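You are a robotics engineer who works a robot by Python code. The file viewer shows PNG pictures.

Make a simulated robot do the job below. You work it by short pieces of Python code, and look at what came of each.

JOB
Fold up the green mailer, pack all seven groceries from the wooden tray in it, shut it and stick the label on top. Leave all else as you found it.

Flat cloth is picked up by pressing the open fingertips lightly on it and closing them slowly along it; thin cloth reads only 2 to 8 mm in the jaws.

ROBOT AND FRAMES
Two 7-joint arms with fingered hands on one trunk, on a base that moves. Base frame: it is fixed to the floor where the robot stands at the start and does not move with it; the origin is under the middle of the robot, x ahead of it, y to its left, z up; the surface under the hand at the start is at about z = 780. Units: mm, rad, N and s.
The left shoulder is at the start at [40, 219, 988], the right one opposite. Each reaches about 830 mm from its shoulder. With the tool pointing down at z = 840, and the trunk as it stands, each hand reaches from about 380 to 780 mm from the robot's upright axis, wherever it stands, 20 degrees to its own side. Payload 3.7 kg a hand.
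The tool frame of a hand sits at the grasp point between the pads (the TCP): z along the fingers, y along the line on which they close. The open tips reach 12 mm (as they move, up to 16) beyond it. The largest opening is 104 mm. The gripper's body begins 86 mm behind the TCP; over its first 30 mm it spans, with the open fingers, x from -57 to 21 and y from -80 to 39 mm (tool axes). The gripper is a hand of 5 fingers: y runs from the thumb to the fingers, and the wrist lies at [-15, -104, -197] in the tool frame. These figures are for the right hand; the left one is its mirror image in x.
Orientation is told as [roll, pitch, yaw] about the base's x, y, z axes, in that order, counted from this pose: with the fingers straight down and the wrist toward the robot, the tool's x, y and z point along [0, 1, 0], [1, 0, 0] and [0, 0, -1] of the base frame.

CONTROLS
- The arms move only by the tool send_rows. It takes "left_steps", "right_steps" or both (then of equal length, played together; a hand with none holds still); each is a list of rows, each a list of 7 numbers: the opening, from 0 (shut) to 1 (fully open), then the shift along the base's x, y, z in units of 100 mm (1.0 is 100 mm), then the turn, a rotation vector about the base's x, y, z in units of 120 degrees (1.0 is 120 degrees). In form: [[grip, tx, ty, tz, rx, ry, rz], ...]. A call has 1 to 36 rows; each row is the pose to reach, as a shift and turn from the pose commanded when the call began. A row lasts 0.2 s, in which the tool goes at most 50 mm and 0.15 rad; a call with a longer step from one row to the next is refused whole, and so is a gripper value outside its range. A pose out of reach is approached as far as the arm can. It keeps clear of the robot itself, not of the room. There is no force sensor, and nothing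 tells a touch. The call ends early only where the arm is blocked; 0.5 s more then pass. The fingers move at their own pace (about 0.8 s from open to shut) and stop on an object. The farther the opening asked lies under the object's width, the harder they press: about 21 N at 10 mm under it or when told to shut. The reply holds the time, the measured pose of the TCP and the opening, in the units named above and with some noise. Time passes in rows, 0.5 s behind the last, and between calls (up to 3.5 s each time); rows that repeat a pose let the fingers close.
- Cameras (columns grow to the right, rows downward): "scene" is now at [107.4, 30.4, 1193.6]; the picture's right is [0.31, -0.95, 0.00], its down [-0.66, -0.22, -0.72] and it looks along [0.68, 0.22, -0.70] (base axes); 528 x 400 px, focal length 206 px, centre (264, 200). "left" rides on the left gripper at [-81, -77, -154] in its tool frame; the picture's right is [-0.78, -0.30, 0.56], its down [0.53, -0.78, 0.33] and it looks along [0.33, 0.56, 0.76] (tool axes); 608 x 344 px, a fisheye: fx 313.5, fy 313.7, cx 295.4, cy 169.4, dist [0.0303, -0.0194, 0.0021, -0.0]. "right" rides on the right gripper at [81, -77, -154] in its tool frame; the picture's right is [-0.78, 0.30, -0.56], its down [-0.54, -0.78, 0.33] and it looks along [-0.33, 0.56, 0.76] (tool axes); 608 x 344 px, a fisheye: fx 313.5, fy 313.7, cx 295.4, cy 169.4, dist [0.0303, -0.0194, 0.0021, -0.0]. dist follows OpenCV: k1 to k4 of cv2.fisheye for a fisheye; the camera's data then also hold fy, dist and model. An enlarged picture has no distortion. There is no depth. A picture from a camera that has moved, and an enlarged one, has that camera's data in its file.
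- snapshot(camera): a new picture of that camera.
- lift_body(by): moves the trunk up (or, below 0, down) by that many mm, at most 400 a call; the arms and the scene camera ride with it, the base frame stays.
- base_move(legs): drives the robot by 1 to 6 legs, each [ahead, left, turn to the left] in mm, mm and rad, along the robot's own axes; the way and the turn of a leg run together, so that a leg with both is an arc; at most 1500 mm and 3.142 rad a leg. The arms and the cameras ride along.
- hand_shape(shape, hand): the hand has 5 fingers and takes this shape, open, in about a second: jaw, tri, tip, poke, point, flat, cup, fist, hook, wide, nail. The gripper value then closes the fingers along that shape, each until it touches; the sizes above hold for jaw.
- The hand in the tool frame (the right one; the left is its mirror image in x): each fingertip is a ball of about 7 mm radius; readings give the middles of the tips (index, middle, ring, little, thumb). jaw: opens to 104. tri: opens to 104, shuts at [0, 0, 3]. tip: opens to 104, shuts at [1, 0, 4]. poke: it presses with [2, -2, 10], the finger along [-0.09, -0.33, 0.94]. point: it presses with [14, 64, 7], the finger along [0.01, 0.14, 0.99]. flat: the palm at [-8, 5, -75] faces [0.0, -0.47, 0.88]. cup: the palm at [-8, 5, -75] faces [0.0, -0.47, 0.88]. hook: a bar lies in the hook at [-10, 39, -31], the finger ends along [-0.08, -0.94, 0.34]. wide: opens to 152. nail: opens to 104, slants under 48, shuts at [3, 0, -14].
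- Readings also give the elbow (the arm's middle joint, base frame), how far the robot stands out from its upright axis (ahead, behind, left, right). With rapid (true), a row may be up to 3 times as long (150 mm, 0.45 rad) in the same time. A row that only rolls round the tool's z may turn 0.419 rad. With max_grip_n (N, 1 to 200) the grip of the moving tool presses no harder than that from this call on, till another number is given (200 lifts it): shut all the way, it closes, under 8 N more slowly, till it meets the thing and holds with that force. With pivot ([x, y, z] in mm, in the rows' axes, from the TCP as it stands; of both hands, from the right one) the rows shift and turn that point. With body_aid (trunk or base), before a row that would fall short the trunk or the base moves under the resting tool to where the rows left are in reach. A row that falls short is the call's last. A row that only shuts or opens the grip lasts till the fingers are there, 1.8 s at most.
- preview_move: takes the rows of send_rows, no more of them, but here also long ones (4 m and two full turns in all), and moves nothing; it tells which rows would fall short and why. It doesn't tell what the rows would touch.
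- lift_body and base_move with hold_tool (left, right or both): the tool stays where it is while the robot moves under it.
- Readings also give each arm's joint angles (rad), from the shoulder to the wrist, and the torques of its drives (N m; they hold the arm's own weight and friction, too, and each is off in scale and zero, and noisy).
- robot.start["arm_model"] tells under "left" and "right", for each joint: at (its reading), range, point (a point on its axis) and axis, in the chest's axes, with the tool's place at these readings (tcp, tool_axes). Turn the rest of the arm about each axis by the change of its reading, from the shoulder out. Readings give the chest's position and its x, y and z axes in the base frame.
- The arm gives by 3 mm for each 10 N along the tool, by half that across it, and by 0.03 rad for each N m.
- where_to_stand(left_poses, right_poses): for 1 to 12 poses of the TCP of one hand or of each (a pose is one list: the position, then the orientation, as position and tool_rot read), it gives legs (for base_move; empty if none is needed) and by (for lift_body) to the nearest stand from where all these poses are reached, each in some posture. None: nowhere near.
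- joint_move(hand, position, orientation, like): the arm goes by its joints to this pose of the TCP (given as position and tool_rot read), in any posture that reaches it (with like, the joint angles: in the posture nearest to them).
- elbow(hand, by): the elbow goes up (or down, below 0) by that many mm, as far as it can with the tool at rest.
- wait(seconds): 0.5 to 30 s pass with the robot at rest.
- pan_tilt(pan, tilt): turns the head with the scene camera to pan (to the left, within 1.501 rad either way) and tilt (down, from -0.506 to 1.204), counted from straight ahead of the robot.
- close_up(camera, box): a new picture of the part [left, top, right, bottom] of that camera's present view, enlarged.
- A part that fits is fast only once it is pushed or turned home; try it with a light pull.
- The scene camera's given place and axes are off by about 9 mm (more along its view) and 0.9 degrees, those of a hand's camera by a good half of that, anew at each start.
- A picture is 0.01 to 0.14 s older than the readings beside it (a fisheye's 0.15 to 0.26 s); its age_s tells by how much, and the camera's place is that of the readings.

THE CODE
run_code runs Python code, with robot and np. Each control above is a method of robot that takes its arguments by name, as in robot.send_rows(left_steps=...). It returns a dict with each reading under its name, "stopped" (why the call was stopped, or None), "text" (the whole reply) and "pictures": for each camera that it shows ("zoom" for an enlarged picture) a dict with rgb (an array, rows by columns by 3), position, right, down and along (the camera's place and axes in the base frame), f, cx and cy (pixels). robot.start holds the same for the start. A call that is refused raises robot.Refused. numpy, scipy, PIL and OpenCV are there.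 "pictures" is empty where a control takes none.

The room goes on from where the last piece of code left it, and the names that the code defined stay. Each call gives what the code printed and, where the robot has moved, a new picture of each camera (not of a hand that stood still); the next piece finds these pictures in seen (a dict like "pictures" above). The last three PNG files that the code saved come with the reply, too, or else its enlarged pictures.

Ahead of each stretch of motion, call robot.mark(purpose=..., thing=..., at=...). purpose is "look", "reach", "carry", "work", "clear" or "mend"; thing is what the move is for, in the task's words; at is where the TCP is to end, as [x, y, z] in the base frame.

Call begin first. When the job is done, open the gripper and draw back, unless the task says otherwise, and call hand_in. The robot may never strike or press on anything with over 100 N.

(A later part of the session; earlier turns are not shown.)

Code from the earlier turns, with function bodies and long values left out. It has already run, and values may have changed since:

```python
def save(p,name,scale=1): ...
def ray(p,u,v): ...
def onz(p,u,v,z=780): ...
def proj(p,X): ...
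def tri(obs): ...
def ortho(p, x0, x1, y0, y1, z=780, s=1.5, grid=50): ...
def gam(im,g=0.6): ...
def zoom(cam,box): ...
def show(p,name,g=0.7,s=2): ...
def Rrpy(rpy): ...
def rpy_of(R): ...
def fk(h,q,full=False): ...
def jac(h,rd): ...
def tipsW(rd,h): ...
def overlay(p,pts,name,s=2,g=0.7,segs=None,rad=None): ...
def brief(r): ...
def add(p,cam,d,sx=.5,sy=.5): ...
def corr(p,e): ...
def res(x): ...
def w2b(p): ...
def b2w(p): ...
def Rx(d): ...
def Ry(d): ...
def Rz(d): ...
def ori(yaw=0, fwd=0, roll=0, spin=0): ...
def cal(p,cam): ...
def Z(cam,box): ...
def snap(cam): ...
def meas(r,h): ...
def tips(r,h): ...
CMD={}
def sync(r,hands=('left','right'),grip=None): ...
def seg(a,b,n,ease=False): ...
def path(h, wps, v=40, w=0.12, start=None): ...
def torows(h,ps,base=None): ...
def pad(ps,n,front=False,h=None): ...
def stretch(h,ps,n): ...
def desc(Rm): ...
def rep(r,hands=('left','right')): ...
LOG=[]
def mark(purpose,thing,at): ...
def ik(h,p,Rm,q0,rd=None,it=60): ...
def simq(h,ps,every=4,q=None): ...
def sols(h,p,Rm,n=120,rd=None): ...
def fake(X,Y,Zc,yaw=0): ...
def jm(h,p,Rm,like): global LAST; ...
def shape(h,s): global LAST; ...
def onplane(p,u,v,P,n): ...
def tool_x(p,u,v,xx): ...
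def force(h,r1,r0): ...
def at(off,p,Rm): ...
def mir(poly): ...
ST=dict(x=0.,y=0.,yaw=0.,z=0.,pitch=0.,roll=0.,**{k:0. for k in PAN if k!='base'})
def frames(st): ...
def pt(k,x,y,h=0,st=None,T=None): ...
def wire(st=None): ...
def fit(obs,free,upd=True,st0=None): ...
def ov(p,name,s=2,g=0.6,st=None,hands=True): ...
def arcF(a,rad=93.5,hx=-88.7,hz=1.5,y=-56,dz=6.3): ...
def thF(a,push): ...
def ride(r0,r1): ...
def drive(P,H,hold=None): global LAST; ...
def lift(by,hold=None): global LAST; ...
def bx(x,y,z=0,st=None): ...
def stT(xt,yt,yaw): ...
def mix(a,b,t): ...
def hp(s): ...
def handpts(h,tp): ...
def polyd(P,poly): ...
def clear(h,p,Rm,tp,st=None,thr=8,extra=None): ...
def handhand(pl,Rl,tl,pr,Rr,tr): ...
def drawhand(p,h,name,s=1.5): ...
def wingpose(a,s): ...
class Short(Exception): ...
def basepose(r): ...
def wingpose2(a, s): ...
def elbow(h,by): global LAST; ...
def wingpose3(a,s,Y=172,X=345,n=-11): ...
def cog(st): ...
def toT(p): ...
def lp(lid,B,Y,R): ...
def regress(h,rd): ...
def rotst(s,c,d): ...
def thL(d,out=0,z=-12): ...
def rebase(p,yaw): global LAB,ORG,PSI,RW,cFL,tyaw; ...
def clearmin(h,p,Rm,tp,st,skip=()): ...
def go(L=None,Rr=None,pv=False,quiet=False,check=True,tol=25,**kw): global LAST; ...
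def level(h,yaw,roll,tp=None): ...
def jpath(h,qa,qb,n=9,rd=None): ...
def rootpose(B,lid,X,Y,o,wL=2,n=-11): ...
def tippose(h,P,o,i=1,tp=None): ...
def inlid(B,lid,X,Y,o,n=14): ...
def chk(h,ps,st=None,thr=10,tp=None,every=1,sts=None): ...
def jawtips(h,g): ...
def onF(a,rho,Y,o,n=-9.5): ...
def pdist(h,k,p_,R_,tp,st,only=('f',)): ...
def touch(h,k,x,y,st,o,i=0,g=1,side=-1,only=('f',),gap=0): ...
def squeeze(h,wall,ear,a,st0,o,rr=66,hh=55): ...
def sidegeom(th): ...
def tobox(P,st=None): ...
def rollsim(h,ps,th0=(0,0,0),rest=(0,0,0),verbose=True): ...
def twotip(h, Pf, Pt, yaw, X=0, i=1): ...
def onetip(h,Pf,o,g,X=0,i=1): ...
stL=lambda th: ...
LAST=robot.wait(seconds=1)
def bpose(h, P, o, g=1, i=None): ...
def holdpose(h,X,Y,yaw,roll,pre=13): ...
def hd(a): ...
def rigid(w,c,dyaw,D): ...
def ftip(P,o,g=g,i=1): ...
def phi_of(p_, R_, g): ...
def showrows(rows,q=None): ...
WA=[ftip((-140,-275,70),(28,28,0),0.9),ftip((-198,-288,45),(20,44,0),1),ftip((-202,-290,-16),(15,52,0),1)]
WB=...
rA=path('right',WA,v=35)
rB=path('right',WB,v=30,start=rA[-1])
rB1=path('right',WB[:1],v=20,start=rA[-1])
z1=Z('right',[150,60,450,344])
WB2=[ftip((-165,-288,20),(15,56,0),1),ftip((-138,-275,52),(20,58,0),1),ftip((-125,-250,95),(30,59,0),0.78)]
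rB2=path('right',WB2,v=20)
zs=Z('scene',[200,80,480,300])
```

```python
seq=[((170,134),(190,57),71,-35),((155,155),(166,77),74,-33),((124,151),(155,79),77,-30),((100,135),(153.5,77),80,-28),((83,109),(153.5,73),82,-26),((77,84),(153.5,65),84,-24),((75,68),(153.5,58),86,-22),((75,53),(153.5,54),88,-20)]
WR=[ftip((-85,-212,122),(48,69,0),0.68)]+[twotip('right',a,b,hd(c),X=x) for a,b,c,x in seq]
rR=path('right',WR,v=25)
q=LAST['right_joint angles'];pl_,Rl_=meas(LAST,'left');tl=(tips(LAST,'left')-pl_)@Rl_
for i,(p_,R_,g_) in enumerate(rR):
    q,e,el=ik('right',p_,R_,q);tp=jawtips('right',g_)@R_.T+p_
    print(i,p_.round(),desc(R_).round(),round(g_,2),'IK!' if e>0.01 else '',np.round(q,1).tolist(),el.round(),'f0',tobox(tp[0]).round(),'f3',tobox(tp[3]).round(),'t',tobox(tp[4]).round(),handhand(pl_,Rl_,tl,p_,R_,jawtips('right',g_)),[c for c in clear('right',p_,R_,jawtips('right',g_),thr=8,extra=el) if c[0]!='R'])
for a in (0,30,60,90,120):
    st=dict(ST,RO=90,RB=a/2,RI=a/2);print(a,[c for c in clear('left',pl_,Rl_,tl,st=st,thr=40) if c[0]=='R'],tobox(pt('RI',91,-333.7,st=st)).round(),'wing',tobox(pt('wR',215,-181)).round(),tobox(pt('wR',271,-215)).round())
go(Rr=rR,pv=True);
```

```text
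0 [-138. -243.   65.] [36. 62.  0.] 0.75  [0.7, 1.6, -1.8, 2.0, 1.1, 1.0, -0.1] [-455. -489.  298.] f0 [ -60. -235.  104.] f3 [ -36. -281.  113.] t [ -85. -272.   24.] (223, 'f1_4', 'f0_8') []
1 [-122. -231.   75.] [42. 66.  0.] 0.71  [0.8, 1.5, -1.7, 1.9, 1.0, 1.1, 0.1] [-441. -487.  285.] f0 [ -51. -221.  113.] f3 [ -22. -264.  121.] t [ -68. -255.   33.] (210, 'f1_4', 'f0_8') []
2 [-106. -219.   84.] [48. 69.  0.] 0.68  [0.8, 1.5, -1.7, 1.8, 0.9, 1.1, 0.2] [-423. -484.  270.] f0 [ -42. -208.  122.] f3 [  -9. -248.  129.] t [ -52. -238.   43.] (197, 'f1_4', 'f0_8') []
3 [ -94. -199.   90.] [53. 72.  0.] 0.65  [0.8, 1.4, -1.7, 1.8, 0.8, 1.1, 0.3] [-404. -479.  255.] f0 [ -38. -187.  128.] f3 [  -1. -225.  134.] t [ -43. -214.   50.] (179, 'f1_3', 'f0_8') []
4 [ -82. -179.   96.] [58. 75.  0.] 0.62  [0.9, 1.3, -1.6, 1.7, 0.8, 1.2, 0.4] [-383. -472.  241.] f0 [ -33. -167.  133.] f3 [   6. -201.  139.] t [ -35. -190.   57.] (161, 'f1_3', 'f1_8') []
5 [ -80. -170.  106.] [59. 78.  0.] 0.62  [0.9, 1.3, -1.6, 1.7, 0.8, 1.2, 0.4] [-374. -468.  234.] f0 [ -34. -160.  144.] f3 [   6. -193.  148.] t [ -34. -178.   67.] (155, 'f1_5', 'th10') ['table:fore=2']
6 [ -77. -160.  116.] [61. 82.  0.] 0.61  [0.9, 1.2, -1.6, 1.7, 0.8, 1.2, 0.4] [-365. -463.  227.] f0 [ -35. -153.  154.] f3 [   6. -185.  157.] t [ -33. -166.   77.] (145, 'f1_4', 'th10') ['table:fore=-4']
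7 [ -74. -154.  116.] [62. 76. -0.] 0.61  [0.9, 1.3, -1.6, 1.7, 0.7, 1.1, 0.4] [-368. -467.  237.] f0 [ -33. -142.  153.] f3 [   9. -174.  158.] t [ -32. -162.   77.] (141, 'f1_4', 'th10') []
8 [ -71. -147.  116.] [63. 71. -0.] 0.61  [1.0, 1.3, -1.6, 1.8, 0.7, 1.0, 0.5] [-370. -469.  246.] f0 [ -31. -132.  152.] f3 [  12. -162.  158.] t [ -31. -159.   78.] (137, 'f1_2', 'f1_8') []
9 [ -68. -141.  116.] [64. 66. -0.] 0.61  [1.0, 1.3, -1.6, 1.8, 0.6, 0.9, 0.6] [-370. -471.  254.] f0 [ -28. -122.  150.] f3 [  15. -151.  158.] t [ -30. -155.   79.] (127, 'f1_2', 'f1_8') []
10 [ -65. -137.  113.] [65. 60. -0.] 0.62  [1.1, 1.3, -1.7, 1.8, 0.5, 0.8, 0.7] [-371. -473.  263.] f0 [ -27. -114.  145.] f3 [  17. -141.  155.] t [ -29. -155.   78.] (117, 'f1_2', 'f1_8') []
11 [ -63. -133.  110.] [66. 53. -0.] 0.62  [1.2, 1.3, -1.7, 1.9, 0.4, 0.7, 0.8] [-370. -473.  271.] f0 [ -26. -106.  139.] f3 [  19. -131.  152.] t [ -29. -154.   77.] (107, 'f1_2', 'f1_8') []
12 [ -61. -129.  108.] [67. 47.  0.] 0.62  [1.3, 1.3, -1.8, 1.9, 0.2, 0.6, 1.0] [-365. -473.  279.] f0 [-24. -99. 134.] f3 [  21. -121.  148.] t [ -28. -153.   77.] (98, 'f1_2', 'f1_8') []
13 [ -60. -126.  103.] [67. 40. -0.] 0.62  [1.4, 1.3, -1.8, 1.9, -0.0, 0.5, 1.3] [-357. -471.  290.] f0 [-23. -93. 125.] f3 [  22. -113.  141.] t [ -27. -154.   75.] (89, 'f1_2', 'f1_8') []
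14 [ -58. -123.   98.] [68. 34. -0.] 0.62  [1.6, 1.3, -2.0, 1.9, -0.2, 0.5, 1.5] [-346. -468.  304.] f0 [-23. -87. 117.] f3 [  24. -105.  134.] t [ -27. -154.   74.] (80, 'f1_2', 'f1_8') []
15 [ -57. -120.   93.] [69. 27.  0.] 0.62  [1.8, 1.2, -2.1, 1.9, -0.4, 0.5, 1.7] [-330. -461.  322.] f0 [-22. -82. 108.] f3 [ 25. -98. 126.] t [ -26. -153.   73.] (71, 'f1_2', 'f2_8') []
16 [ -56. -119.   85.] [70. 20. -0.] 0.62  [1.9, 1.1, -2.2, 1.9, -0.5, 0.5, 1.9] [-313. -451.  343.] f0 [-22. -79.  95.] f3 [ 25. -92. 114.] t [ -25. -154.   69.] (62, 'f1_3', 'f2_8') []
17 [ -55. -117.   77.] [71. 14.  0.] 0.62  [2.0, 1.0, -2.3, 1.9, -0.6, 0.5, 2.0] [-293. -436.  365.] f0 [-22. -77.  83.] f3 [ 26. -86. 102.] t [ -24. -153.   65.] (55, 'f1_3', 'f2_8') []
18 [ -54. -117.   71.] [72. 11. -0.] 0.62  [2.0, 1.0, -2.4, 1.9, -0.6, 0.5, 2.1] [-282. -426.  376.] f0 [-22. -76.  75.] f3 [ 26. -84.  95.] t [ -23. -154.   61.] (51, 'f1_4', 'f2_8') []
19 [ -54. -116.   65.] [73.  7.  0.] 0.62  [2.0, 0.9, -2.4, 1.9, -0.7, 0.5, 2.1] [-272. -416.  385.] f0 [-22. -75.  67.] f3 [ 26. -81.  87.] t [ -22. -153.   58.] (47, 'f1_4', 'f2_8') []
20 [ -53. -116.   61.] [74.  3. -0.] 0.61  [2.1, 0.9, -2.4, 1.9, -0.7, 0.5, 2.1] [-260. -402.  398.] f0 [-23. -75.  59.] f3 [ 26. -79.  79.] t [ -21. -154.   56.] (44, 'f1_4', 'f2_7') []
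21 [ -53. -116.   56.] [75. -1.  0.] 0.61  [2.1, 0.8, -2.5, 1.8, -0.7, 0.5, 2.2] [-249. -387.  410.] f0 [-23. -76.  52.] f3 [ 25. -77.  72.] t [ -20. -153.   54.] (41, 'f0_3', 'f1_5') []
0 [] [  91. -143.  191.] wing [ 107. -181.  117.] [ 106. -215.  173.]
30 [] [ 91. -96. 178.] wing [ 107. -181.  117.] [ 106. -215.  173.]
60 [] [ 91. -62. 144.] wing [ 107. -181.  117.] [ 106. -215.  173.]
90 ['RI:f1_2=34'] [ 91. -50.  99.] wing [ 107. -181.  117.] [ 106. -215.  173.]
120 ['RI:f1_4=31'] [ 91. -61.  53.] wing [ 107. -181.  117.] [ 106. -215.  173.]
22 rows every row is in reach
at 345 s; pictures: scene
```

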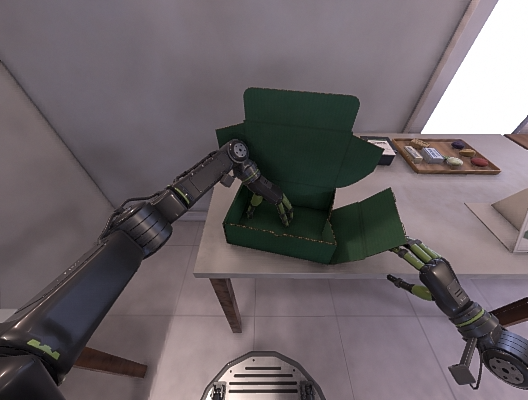

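```python
seq=[((170,134),(197,60),71,-35),((154,155),(181,81),74,-33),((124,151),(158,80),77,-30),((100,135),(153.5,77),80,-28),((83,109),(153.5,73),82,-26),((77,84),(153.5,65),84,-24)]
WR=[ftip((-85,-212,122),(48,67,0),0.68)]+[twotip('right',a,b,hd(c),X=x) for a,b,c,x in seq]
rR=path('right',WR,v=25)
chk('right',rR,thr=6,every=2,st=dict(ST,RO=0))
mark('work','right side wall of the green mailer',WR[-1][0])
go(Rr=rR,quiet=True);rep(LAST)
zs=Z('scene',[200,80,420,300]);ov(zs,'s.png',s=2,g=0.5,st=dict(ST,RO=90,RB=60,RI=50))
zl=Z('left',[150,0,400,170]);ov(zl,'l.png',s=1.6,g=0.45,st=dict(ST,RO=90,RB=60,RI=50))
```

```text
0 [-138. -243.   66.]  [0.7, 1.6, -1.8, 2.0, 1.1, 1.0, -0.1] [-457. -489.  300.] []
2 [-106. -220.   85.]  [0.8, 1.5, -1.7, 1.9, 0.8, 1.1, 0.2] [-428. -486.  276.] []
4 [ -82. -183.   98.]  [0.9, 1.4, -1.6, 1.8, 0.7, 1.0, 0.4] [-394. -477.  255.] []
6 [ -77. -167.  119.]  [1.0, 1.4, -1.6, 1.8, 0.7, 1.0, 0.5] [-389. -477.  257.] []
8 [ -68. -142.  116.]  [1.0, 1.3, -1.6, 1.8, 0.6, 0.9, 0.6] [-375. -473.  256.] []
10 [ -63. -133.  111.]  [1.2, 1.3, -1.7, 1.9, 0.3, 0.7, 0.9] [-372. -474.  270.] []
12 [ -60. -126.  103.]  [1.4, 1.3, -1.8, 1.9, -0.0, 0.5, 1.3] [-358. -471.  287.] []
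14 [ -57. -120.   93.]  [1.7, 1.2, -2.0, 1.9, -0.4, 0.5, 1.7] [-331. -462.  318.] []
16 [ -55. -117.   77.]  [1.9, 1.0, -2.3, 1.9, -0.7, 0.5, 2.1] [-295. -438.  359.] []
t 348.9 stopped None
 left p [10.6 34.3 14. ] err [ 2.3 -3.1 12.2] yfr [-104.3    2.6  -11. ] w 93.3 jaw q [1.17, 0.09, -1.03, 0.82, 1.65, -1.54, -1.14] elb [-161.  285.  196.]
 right p [ -53.7 -115.8   80.8] err [1.2 1.5 4. ] yfr [70.3 14.1 -0.5] w 63.0 jaw q [1.97, 1.05, -2.3, 1.91, -0.64, 0.45, 2.03] elb [-295. -436.  363.]
at 349 s; pictures: scene, right, s.png, l.png
```

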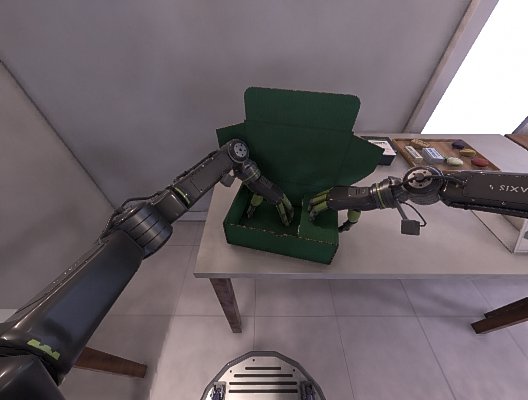

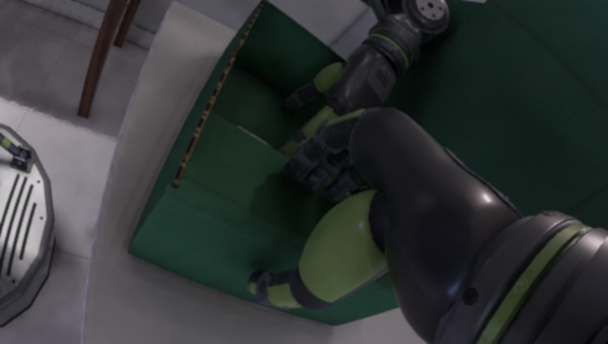

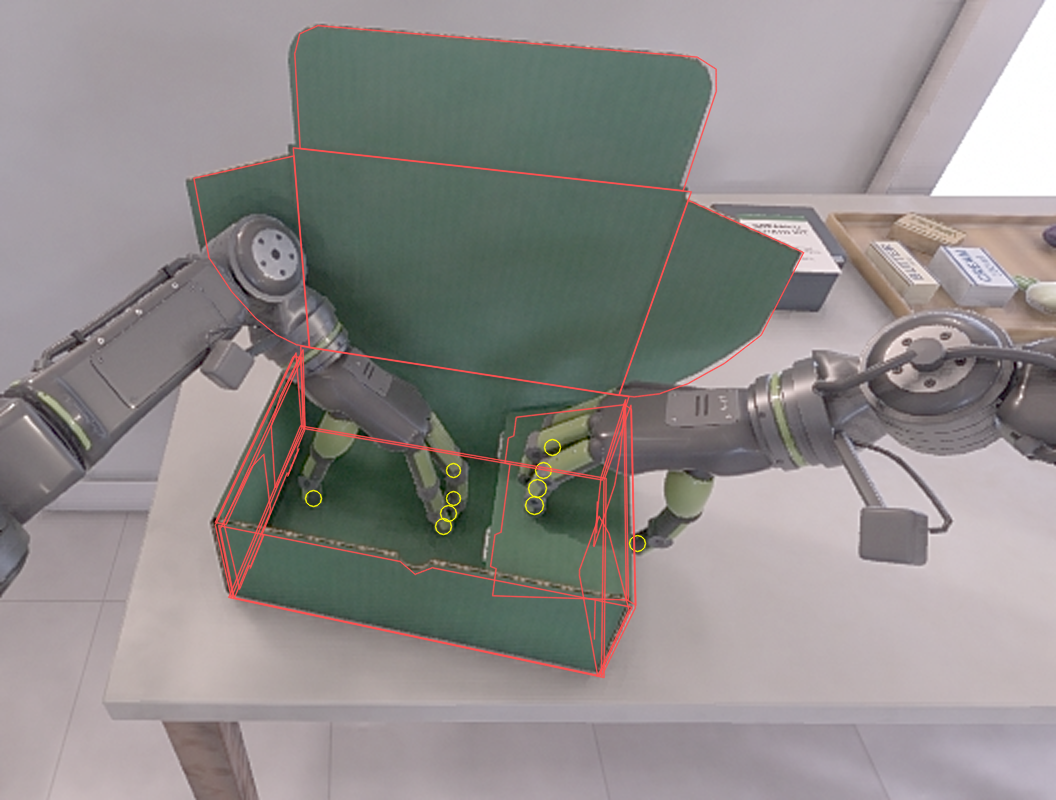

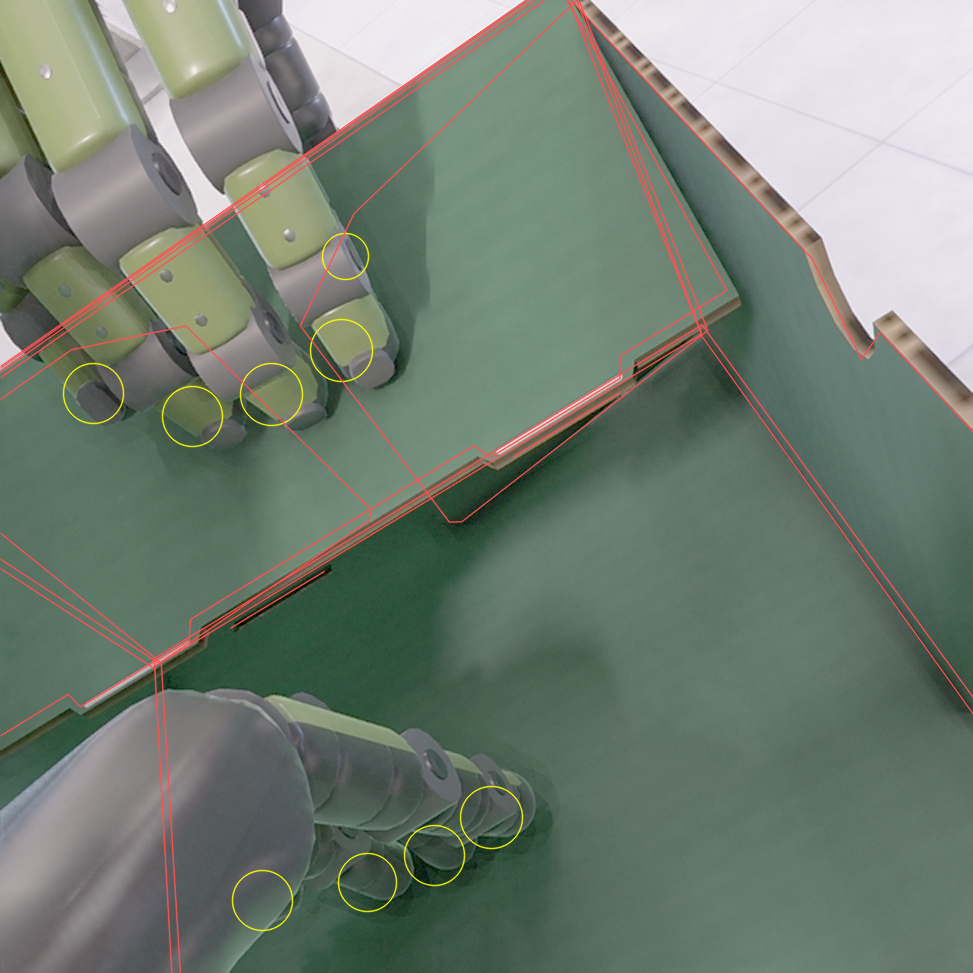

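```python
c=tobox(CMD['left'][0]);print(c,desc(CMD['left'][1]))
HL=holdpose('left',c[0],c[1],desc(CMD['left'][1])[0]-ST['yaw'],-3);print(HL[0],CMD['left'][0])
seq=[((75,68),(153.5,58),86,-22),((75,53),(153.5,54),88,-20)]
WR=[twotip('right',a,b,hd(c_),X=x) for a,b,c_,x in seq]+[(*twotip('right',(107,46),(153.5,46),hd(90),X=-18),6)]
rR=path('right',WR,v=12);rL=path('left',[(*HL,4)])
print(len(rR),[round(r[2],2) for r in rR])
mark('work','right side wall of the green mailer',WR[-1][0])
go(L=rL,Rr=rR,quiet=True);rep(LAST)
st_=dict(ST,RO=90,RB=80,RI=72)
zs=Z('scene',[200,80,420,300]);ov(zs,'s.png',s=2,g=0.5,st=st_)
zl=Z('left',[150,0,400,170]);ov(zl,'l.png',s=1.6,g=0.45,st=st_)
```

```text
[ 5.3 49.2  1.8] [-104.2    1.8  -12. ]
[ 8.2 37.4  1. ] [ 8.2 37.4  1.8]
10 [np.float64(0.62), np.float64(0.62), np.float64(0.61), np.float64(0.61), np.float64(0.56), np.float64(0.51), np.float64(0.46), np.float64(0.41), np.float64(0.35), np.float64(0.3)]
t 352.2 stopped None
 left p [ 9.6 34.3 13.9] err [ 1.4 -3.  12.9] yfr [-104.2    1.9   -2.2] w 93.3 jaw q [1.11, 0.2, -1.03, 1.09, 1.58, -1.42, -1.09] elb [-172.  316.  178.]
 right p [ -54.7 -128.4   49. ] err [1.4 3.1 0.3] yfr [76.4  0.1  0.2] w 38.4 jaw q [1.9, 0.94, -2.22, 1.83, -0.95, 0.65, 2.28] elb [-266. -417.  359.]
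at 353 s; pictures: scene, right, left, s.png, l.png
```

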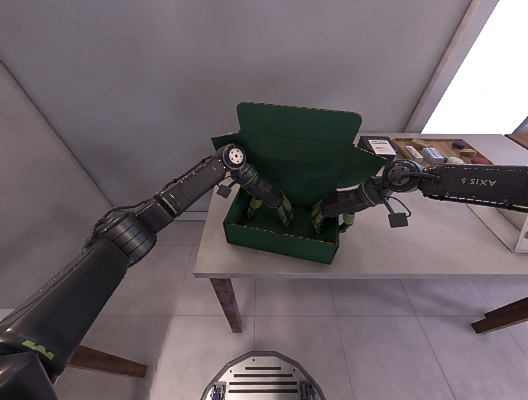

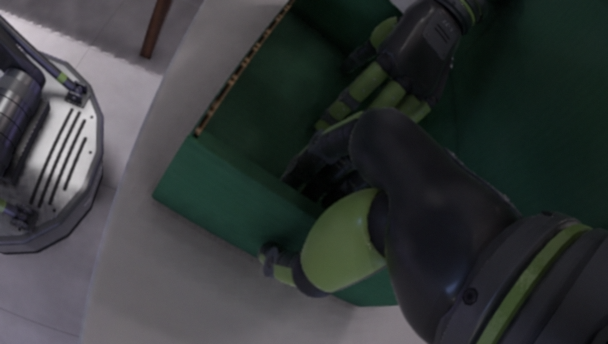

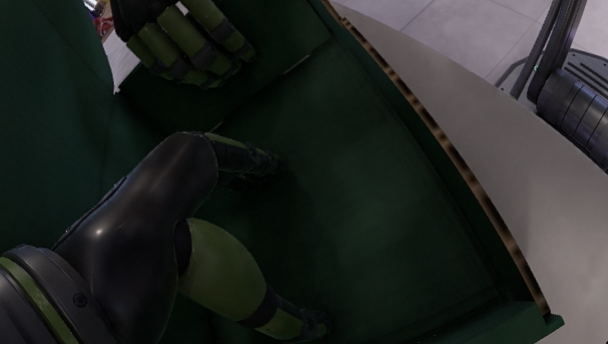

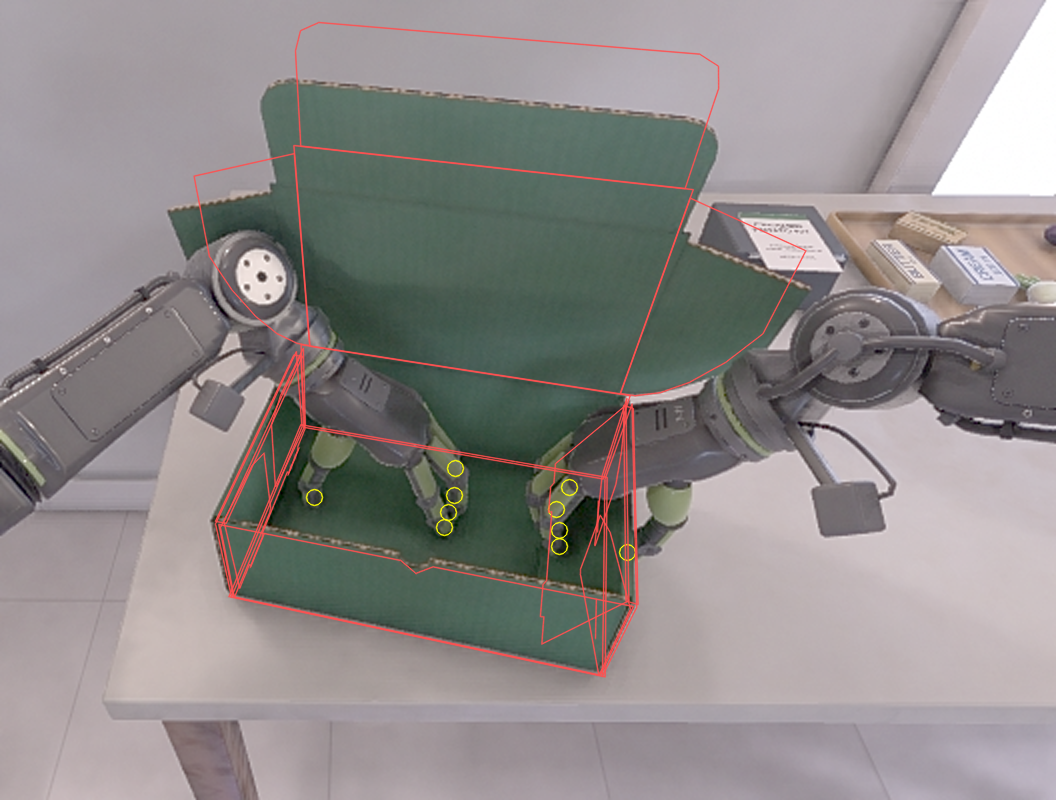

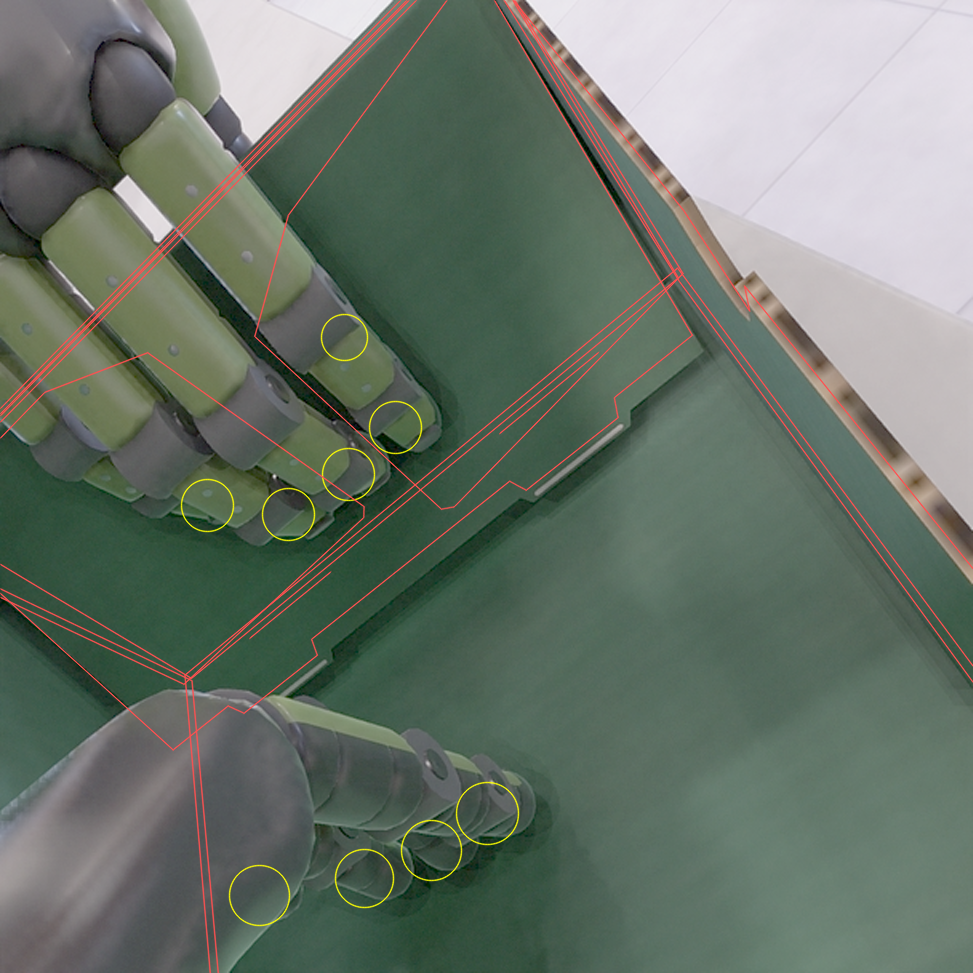

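```python
w1=twotip('right',(128,38),(153.5,38),hd(90),X=-16)
w2=(w1[0]+bx(0,-1,0)-bx(0,0,0),w1[1],0)
rR=path('right',[(*w1,6),(*w2,3)]);rR=pad(rR,len(rR)+2)
go(Rr=rR,quiet=True);rep(LAST)
st_=dict(ST,RO=90,RB=90,RI=90)
zl=Z('left',[150,0,400,170]);ov(zl,'l.png',s=1.6,g=0.45,st=st_)
zr=Z('right',[130,100,400,344]);ov(zr,'r.png',s=1.4,g=0.5,st=st_)
```

```text
t 357.4 stopped None
 left p [ 9.7 34.6 14. ] err [ 1.5 -2.7 13. ] yfr [-103.8    1.9   -2.1] w 93.4 jaw q [1.11, 0.2, -1.03, 1.08, 1.58, -1.42, -1.09] elb [-171.  317.  180.]
 right p [ -56.6 -135.5   44.8] err [0.2 7.5 3.9] yfr [76.9  0.5 -0.1] w 24.2 jaw q [1.88, 0.97, -2.21, 1.82, -0.94, 0.66, 2.23] elb [-275. -416.  356.]
at 358 s; pictures: scene, right, l.png, r.png
```

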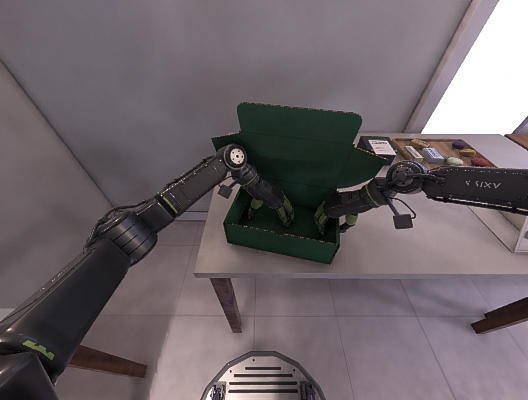

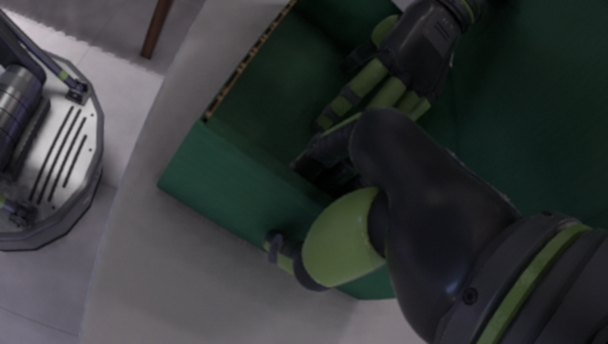

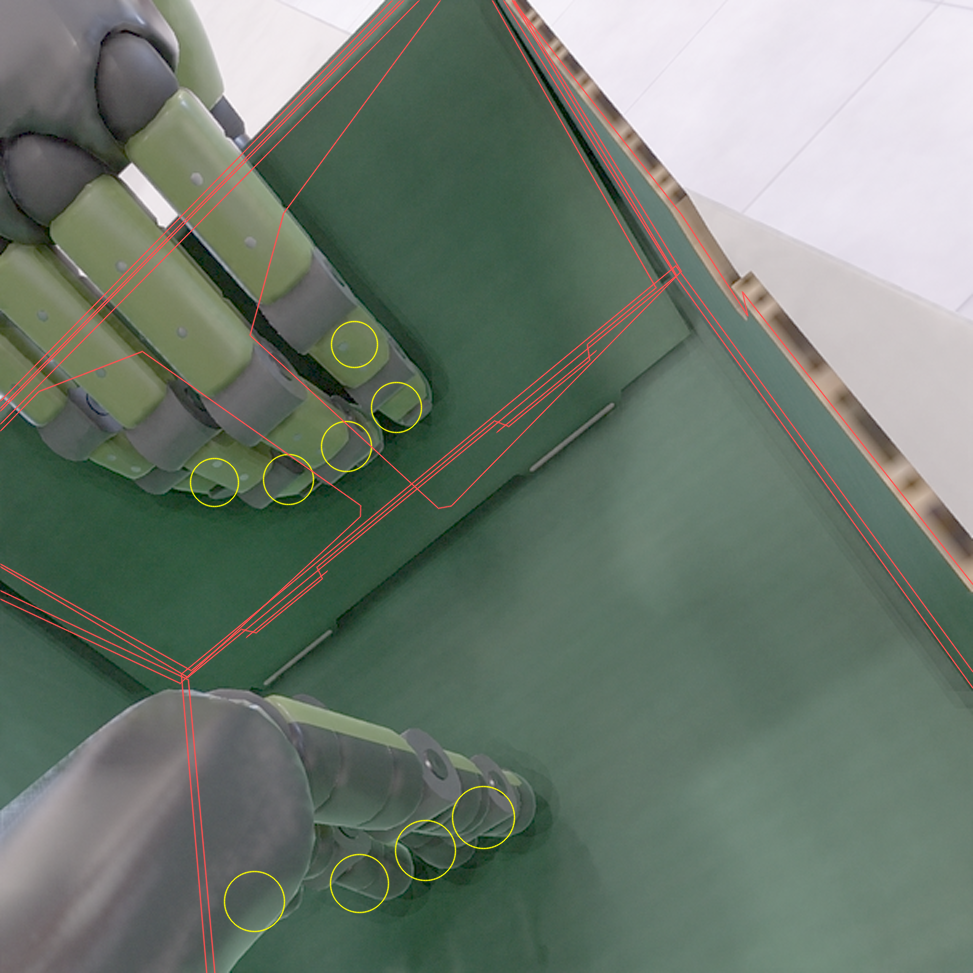

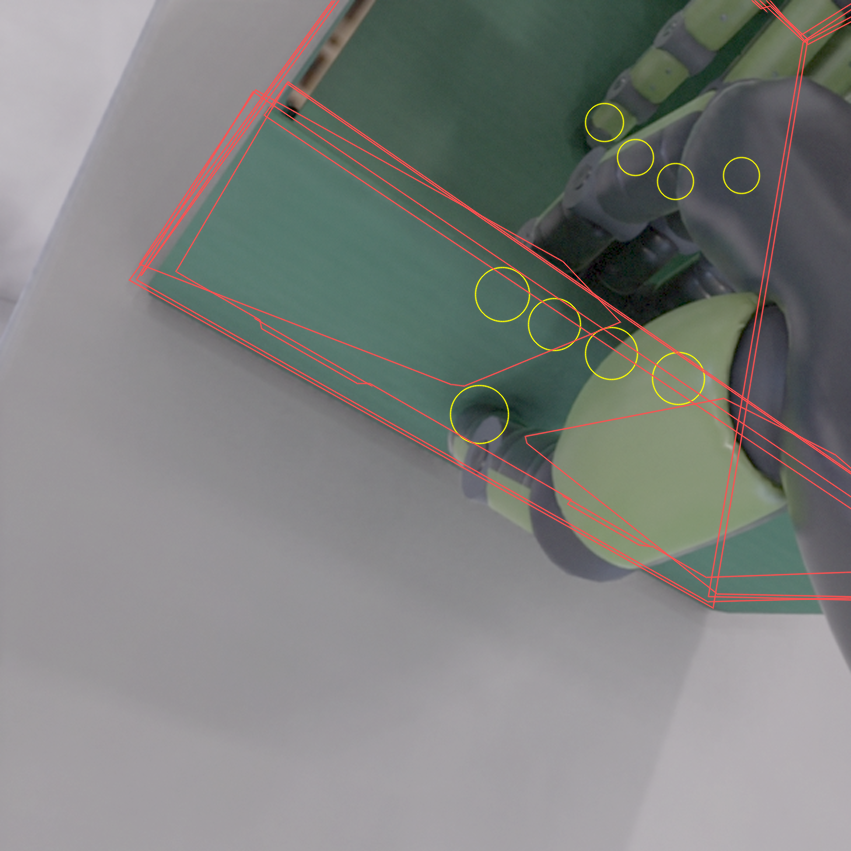

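```python
print([tobox(t).round(1).tolist() for t in tips(LAST,'right')])
zl=Z('left',[190,20,350,150]);show(zl,'l.png',g=0.4,s=1.6)
zr=Z('right',[150,90,290,210]);show(zr,'r.png',g=0.45,s=1.6)
zs=Z('scene',[295,180,385,275]);show(zs,'s.png',g=0.45,s=2)
```

```text
[[-23.5, -113.8, 41.0], [-7.3, -113.5, 41.9], [9.7, -113.5, 45.3], [24.2, -115.6, 56.4], [-19.0, -146.6, 43.9]]
at 362 s; pictures: l.png, r.png, s.png
```

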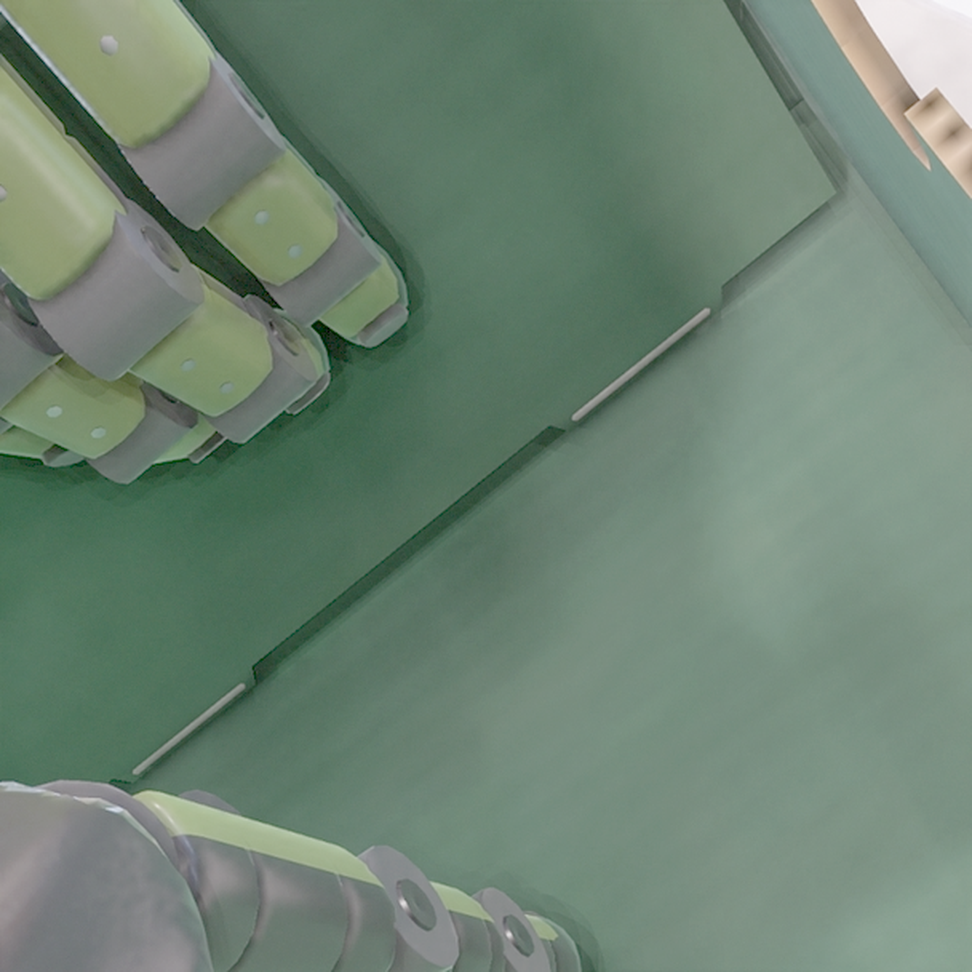

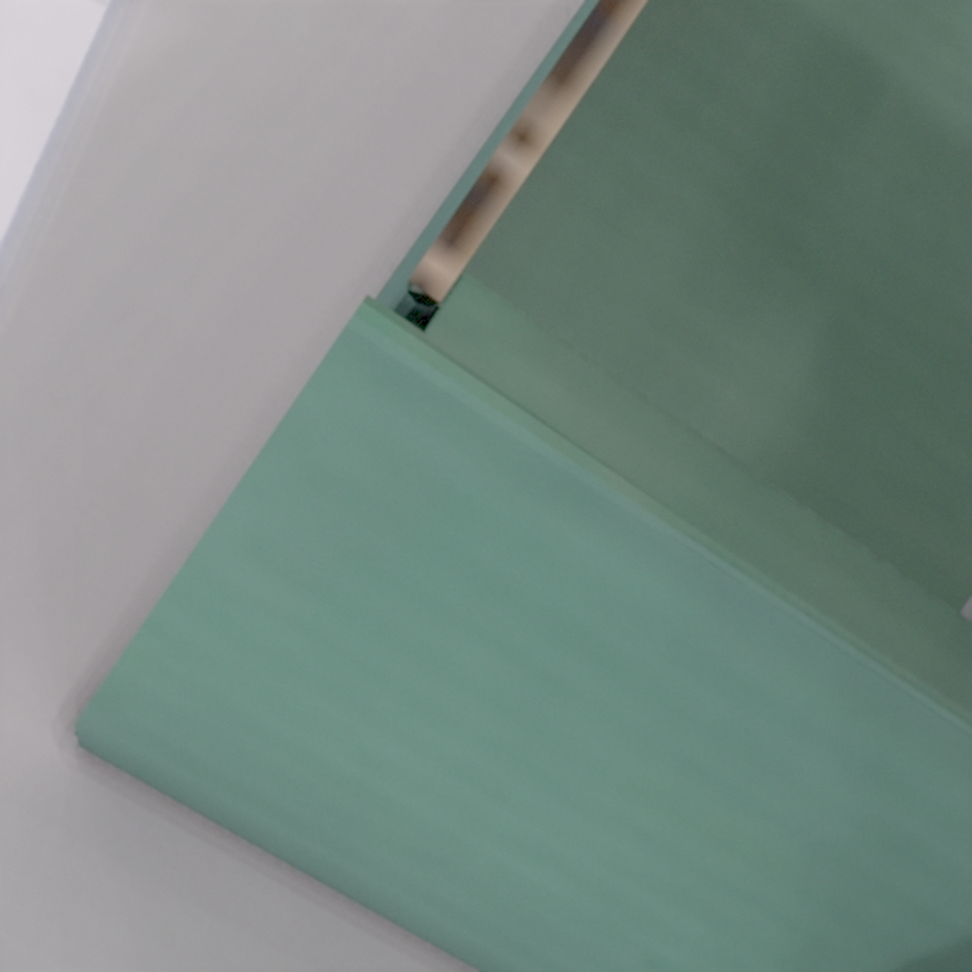

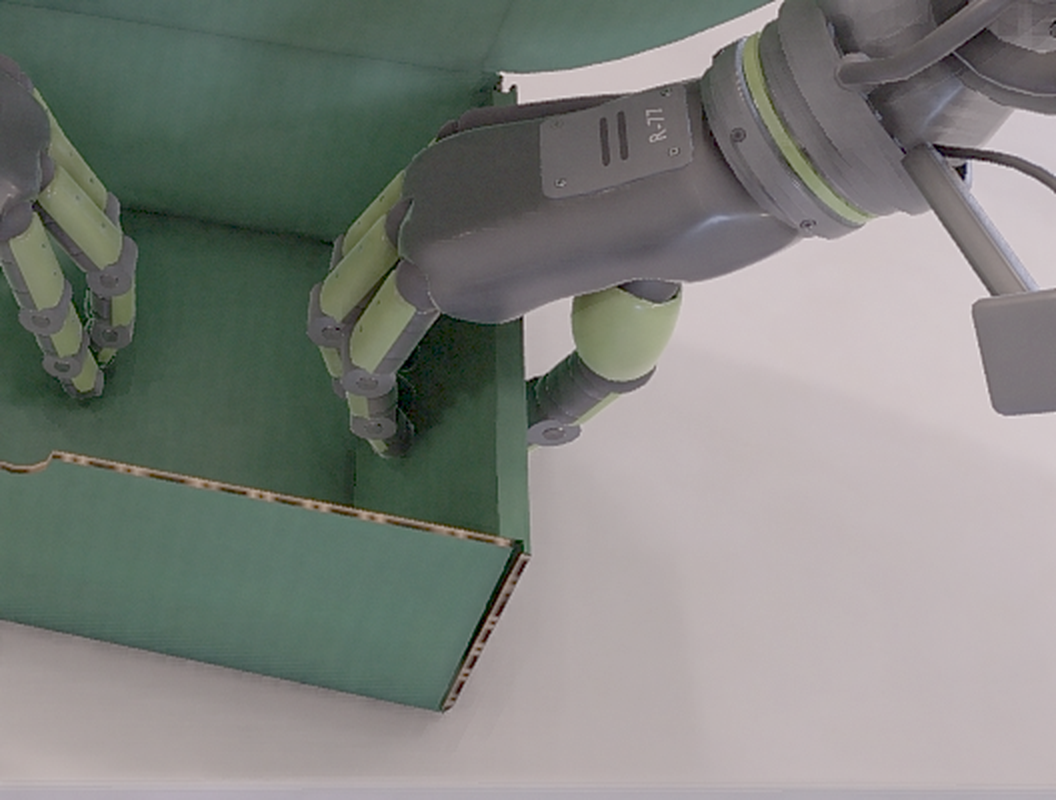

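```python
R_=ori(hd(90),12,0);pth=bx(-17,-150,46)
p_=at(jawtips('right',0.15)[4],pth,R_);print(p_,CMD['right'][0])
rR=path('right',[(p_,R_,0,6)]);rR=pad(rR,8)
go(Rr=rR,quiet=True);rep(LAST);print([tobox(t).round(1).tolist() for t in tips(LAST,'right')])
zl=Z('left',[150,0,400,170]);ov(zl,'l.png',s=1.6,g=0.45,st=st_)
zs=Z('scene',[295,180,385,275]);show(zs,'s.png',g=0.45,s=2)
```

```text
[ -56.3 -136.9   52.1] [ -56.8 -143.    40.9]
t 365.7 stopped None
 left p [ 9.4 32.5 12.5] err [ 1.1 -4.8 11.5] yfr [-104.1    2.    -2.1] w 92.8 jaw q [1.11, 0.2, -1.03, 1.08, 1.59, -1.42, -1.09] elb [-172.  316.  179.]
 right p [ -57.7 -136.1   49. ] err [-1.4  0.7 -3.1] yfr [76.7 11.7  0.2] w 17.2 jaw q [1.73, 1.09, -2.06, 1.81, -0.75, 0.65, 1.97] elb [-296. -442.  326.]
[[-24.5, -120.1, 49.0], [-8.9, -119.9, 49.4], [9.6, -119.6, 52.8], [24.4, -123.7, 64.0], [-18.5, -147.2, 44.5]]
at 367 s; pictures: scene, right, l.png, s.png
```

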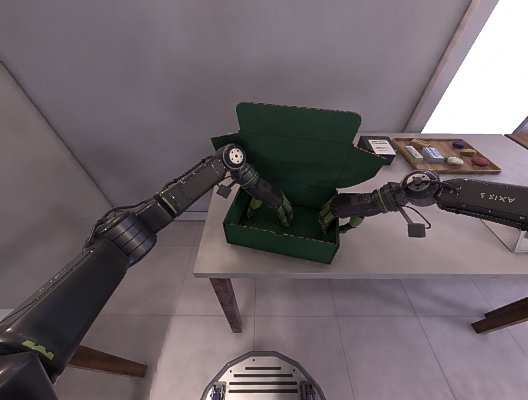

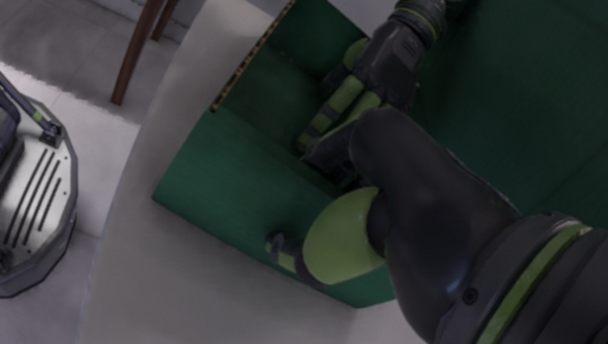

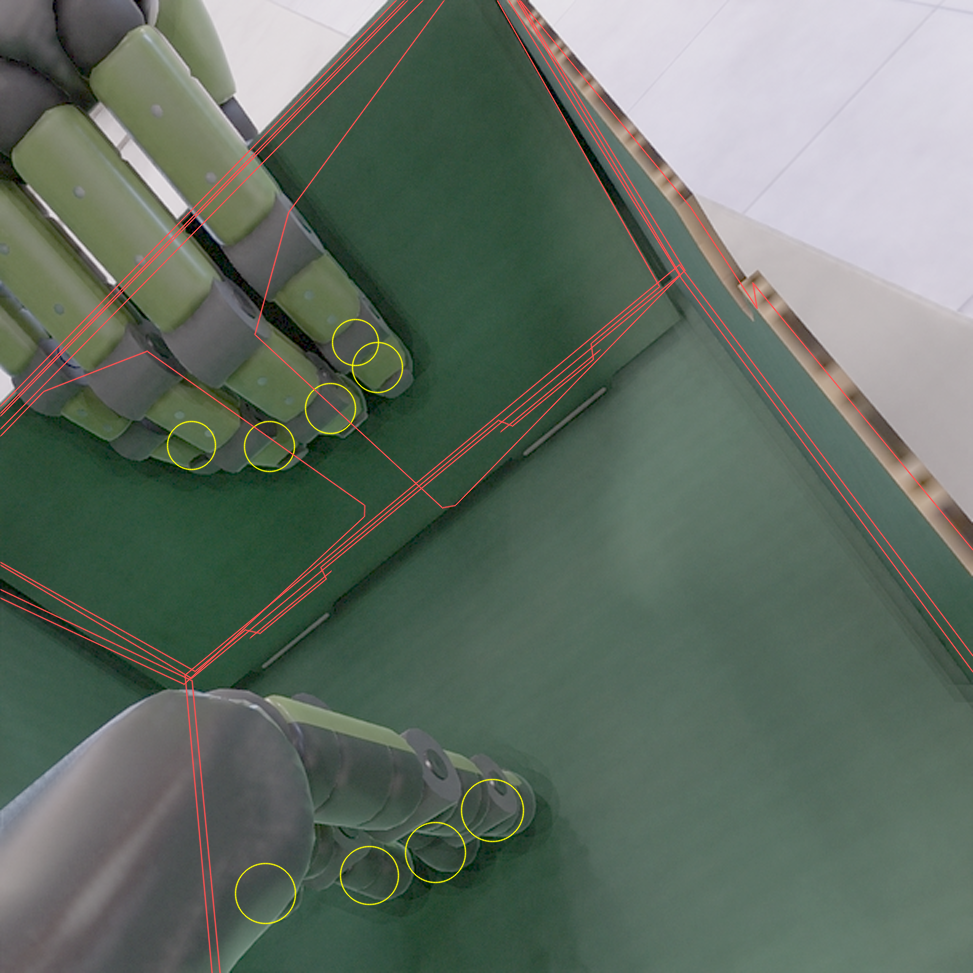

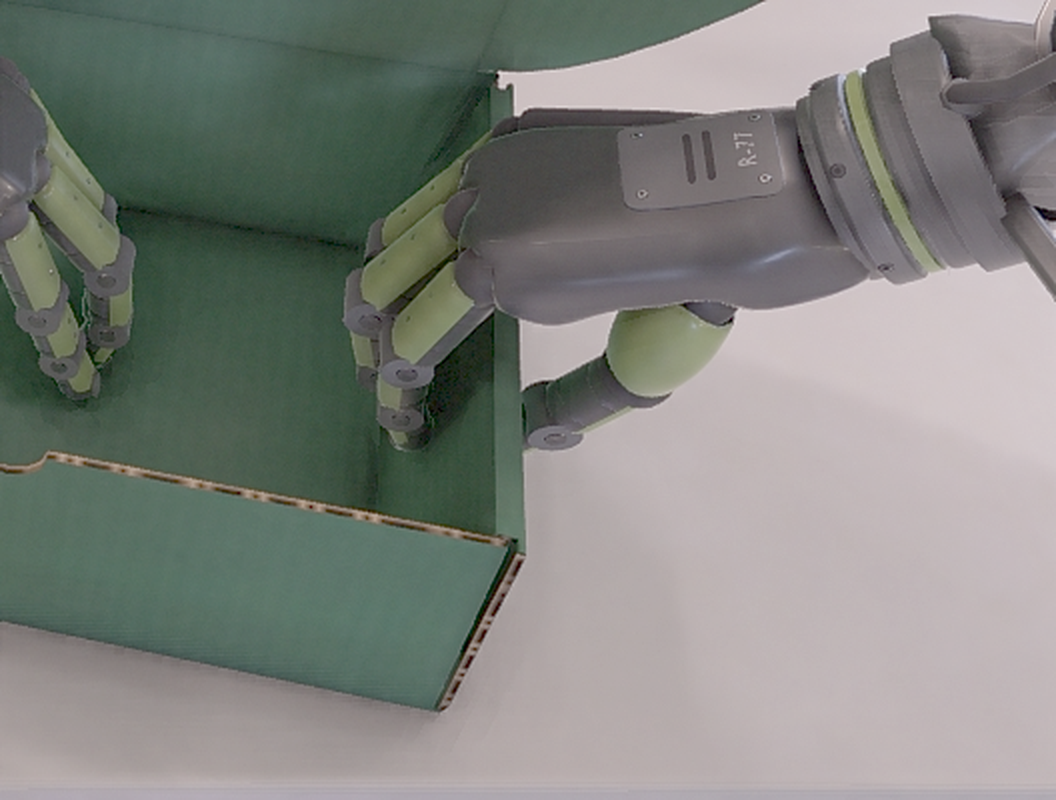

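```python
for u,v in [(526,454),(603,390),(265,666),(326,615)]:
    print([tobox(onz(zl,u/1.6,v/1.6,z)).round(1).tolist() for z in (3,5,8)])
print(force('right',LOG[-1],LOG[-3]),force('right',LOG[-2],LOG[-3]))
for r in LOG[-45:]:
    if 236<r['time']<283: print(r['time'],r['left_grip_width'],np.round(r['left_fingertips'],0).tolist() if 'left_fingertips' in r else list(r.keys()))
print(np.round(LAST['right_fingertips'],0).tolist() if 'right_fingertips' in LAST else '')
print(LAST['text'])
```

```text
[[-37.6, -120.4, 3.0], [-38.1, -117.5, 5.0], [-38.9, -113.1, 8.0]]
[[-64.3, -121.0, 3.0], [-64.6, -118.1, 5.0], [-64.9, -113.7, 8.0]]
[[64.7, -119.8, 3.0], [63.0, -116.9, 5.0], [60.4, -112.5, 8.0]]
[[38.8, -120.5, 3.0], [37.4, -117.6, 5.0], [35.2, -113.2, 8.0]]
[0.3 4.2 5. ] [ 0.9 -5.2 -7.9]
238.0 63.6 [[-5.0, 39.0, 5.0], [11.0, 40.0, 4.0], [27.0, 40.0, 1.0], [41.0, 43.0, -12.0], [-0.0, -40.0, 4.0]]
240.8 63.6 [[-5.0, 39.0, 5.0], [12.0, 39.0, 4.0], [27.0, 40.0, 1.0], [41.0, 43.0, -12.0], [-0.0, -40.0, 4.0]]
244.6 35.8 [[-6.0, 24.0, 2.0], [12.0, 25.0, 4.0], [28.0, 23.0, -0.0], [42.0, 24.0, -12.0], [0.0, -21.0, 2.0]]
248.0 23.8 [[-5.0, 21.0, 4.0], [10.0, 22.0, 4.0], [27.0, 21.0, -1.0], [43.0, 18.0, -12.0], [-0.0, -16.0, 2.0]]
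258.8 58.9 [[-6.0, 37.0, 4.0], [11.0, 38.0, 4.0], [27.0, 35.0, 1.0], [42.0, 36.0, -13.0], [1.0, -37.0, 3.0]]
264.8 16.8 [[-6.0, 11.0, 3.0], [11.0, 14.0, 2.0], [27.0, 17.0, -1.0], [41.0, 14.0, -12.0], [-2.0, -6.0, 0.0]]
267.6 15.2 [[-6.0, 10.0, 4.0], [11.0, 12.0, 1.0], [27.0, 13.0, -1.0], [42.0, 13.0, -11.0], [2.0, -6.0, -0.0]]
270.5 11.1 [[-6.0, 10.0, 3.0], [12.0, 12.0, 1.0], [27.0, 12.0, -1.0], [43.0, 12.0, -13.0], [-0.0, -9.0, 3.0]]
274.9 12.4 [[-7.0, 10.0, 3.0], [11.0, 12.0, 2.0], [28.0, 11.0, 0.0], [43.0, 14.0, -12.0], [0.0, -10.0, 2.0]]
278.8 13.2 [[-6.0, 9.0, 2.0], [10.0, 11.0, 2.0], [28.0, 11.0, 0.0], [43.0, 14.0, -12.0], [-0.0, -11.0, 2.0]]
281.5 51.1 [[-6.0, 32.0, 4.0], [11.0, 33.0, 4.0], [27.0, 32.0, -1.0], [44.0, 36.0, -12.0], [1.0, -34.0, 3.0]]
[[6.0, 14.0, 3.0], [-10.0, 15.0, 3.0], [-28.0, 16.0, -1.0], [-43.0, 14.0, -13.0], [0.0, -13.0, 2.0]]
time: 365.7
left_position: [502.1, 361.9, 792.5]
left_tool_rot: [-0.037, -0.035, -2.001]
left_grip_width: 92.8
left_shape: jaw
left_fingertips: [[-6.2, 57.2, 3.2], [11.3, 57.2, 3.8], [28.4, 60.3, 0.5], [42.1, 57.1, -19.0], [-1.4, -58.2, 0.6]]
left_joint angles: [1.108, 0.199, -1.033, 1.084, 1.587, -1.417, -1.094]
left_joint torques: [6.69, 1.95, -0.45, -0.64, -2.17, -0.31, 0.02]
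left_elbow: [376.0, 674.3, 959.0]
right_position: [405.2, 208.4, 829.0]
right_tool_rot: [0.004, -0.205, 1.154]
right_grip_width: 17.2
right_shape: jaw
right_fingertips: [[5.9, 14.5, 3.0], [-9.7, 14.8, 2.6], [-28.1, 15.7, -0.7], [-42.9, 13.9, -12.6], [0.0, -13.0, 1.9]]
right_joint angles: [1.726, 1.089, -2.061, 1.81, -0.75, 0.649, 1.972]
right_joint torques: [14.14, -0.18, 9.1, 0.23, 1.15, -0.9, -0.03]
right_elbow: [114.8, -48.5, 1105.6]
right joints allow a turn about the tool's z of: [0.349, -5.585]
trunk travel left (down, up): [-327.0, 145.0]
robot x, y, heading: [6.5, 473.5, -0.186]
stands out: [613.0, 387.0, 343.0, 568.0]
chest position: [5.4, 471.6, 1088.1]
chest axes: [[0.9831, -0.1833, 0.0004], [0.1833, 0.9831, 0.0017], [-0.0007, -0.0016, 1.0]]
head pan, tilt: [-0.002, 0.799]
at 367 s; pictures: none, as the robot has not moved
```

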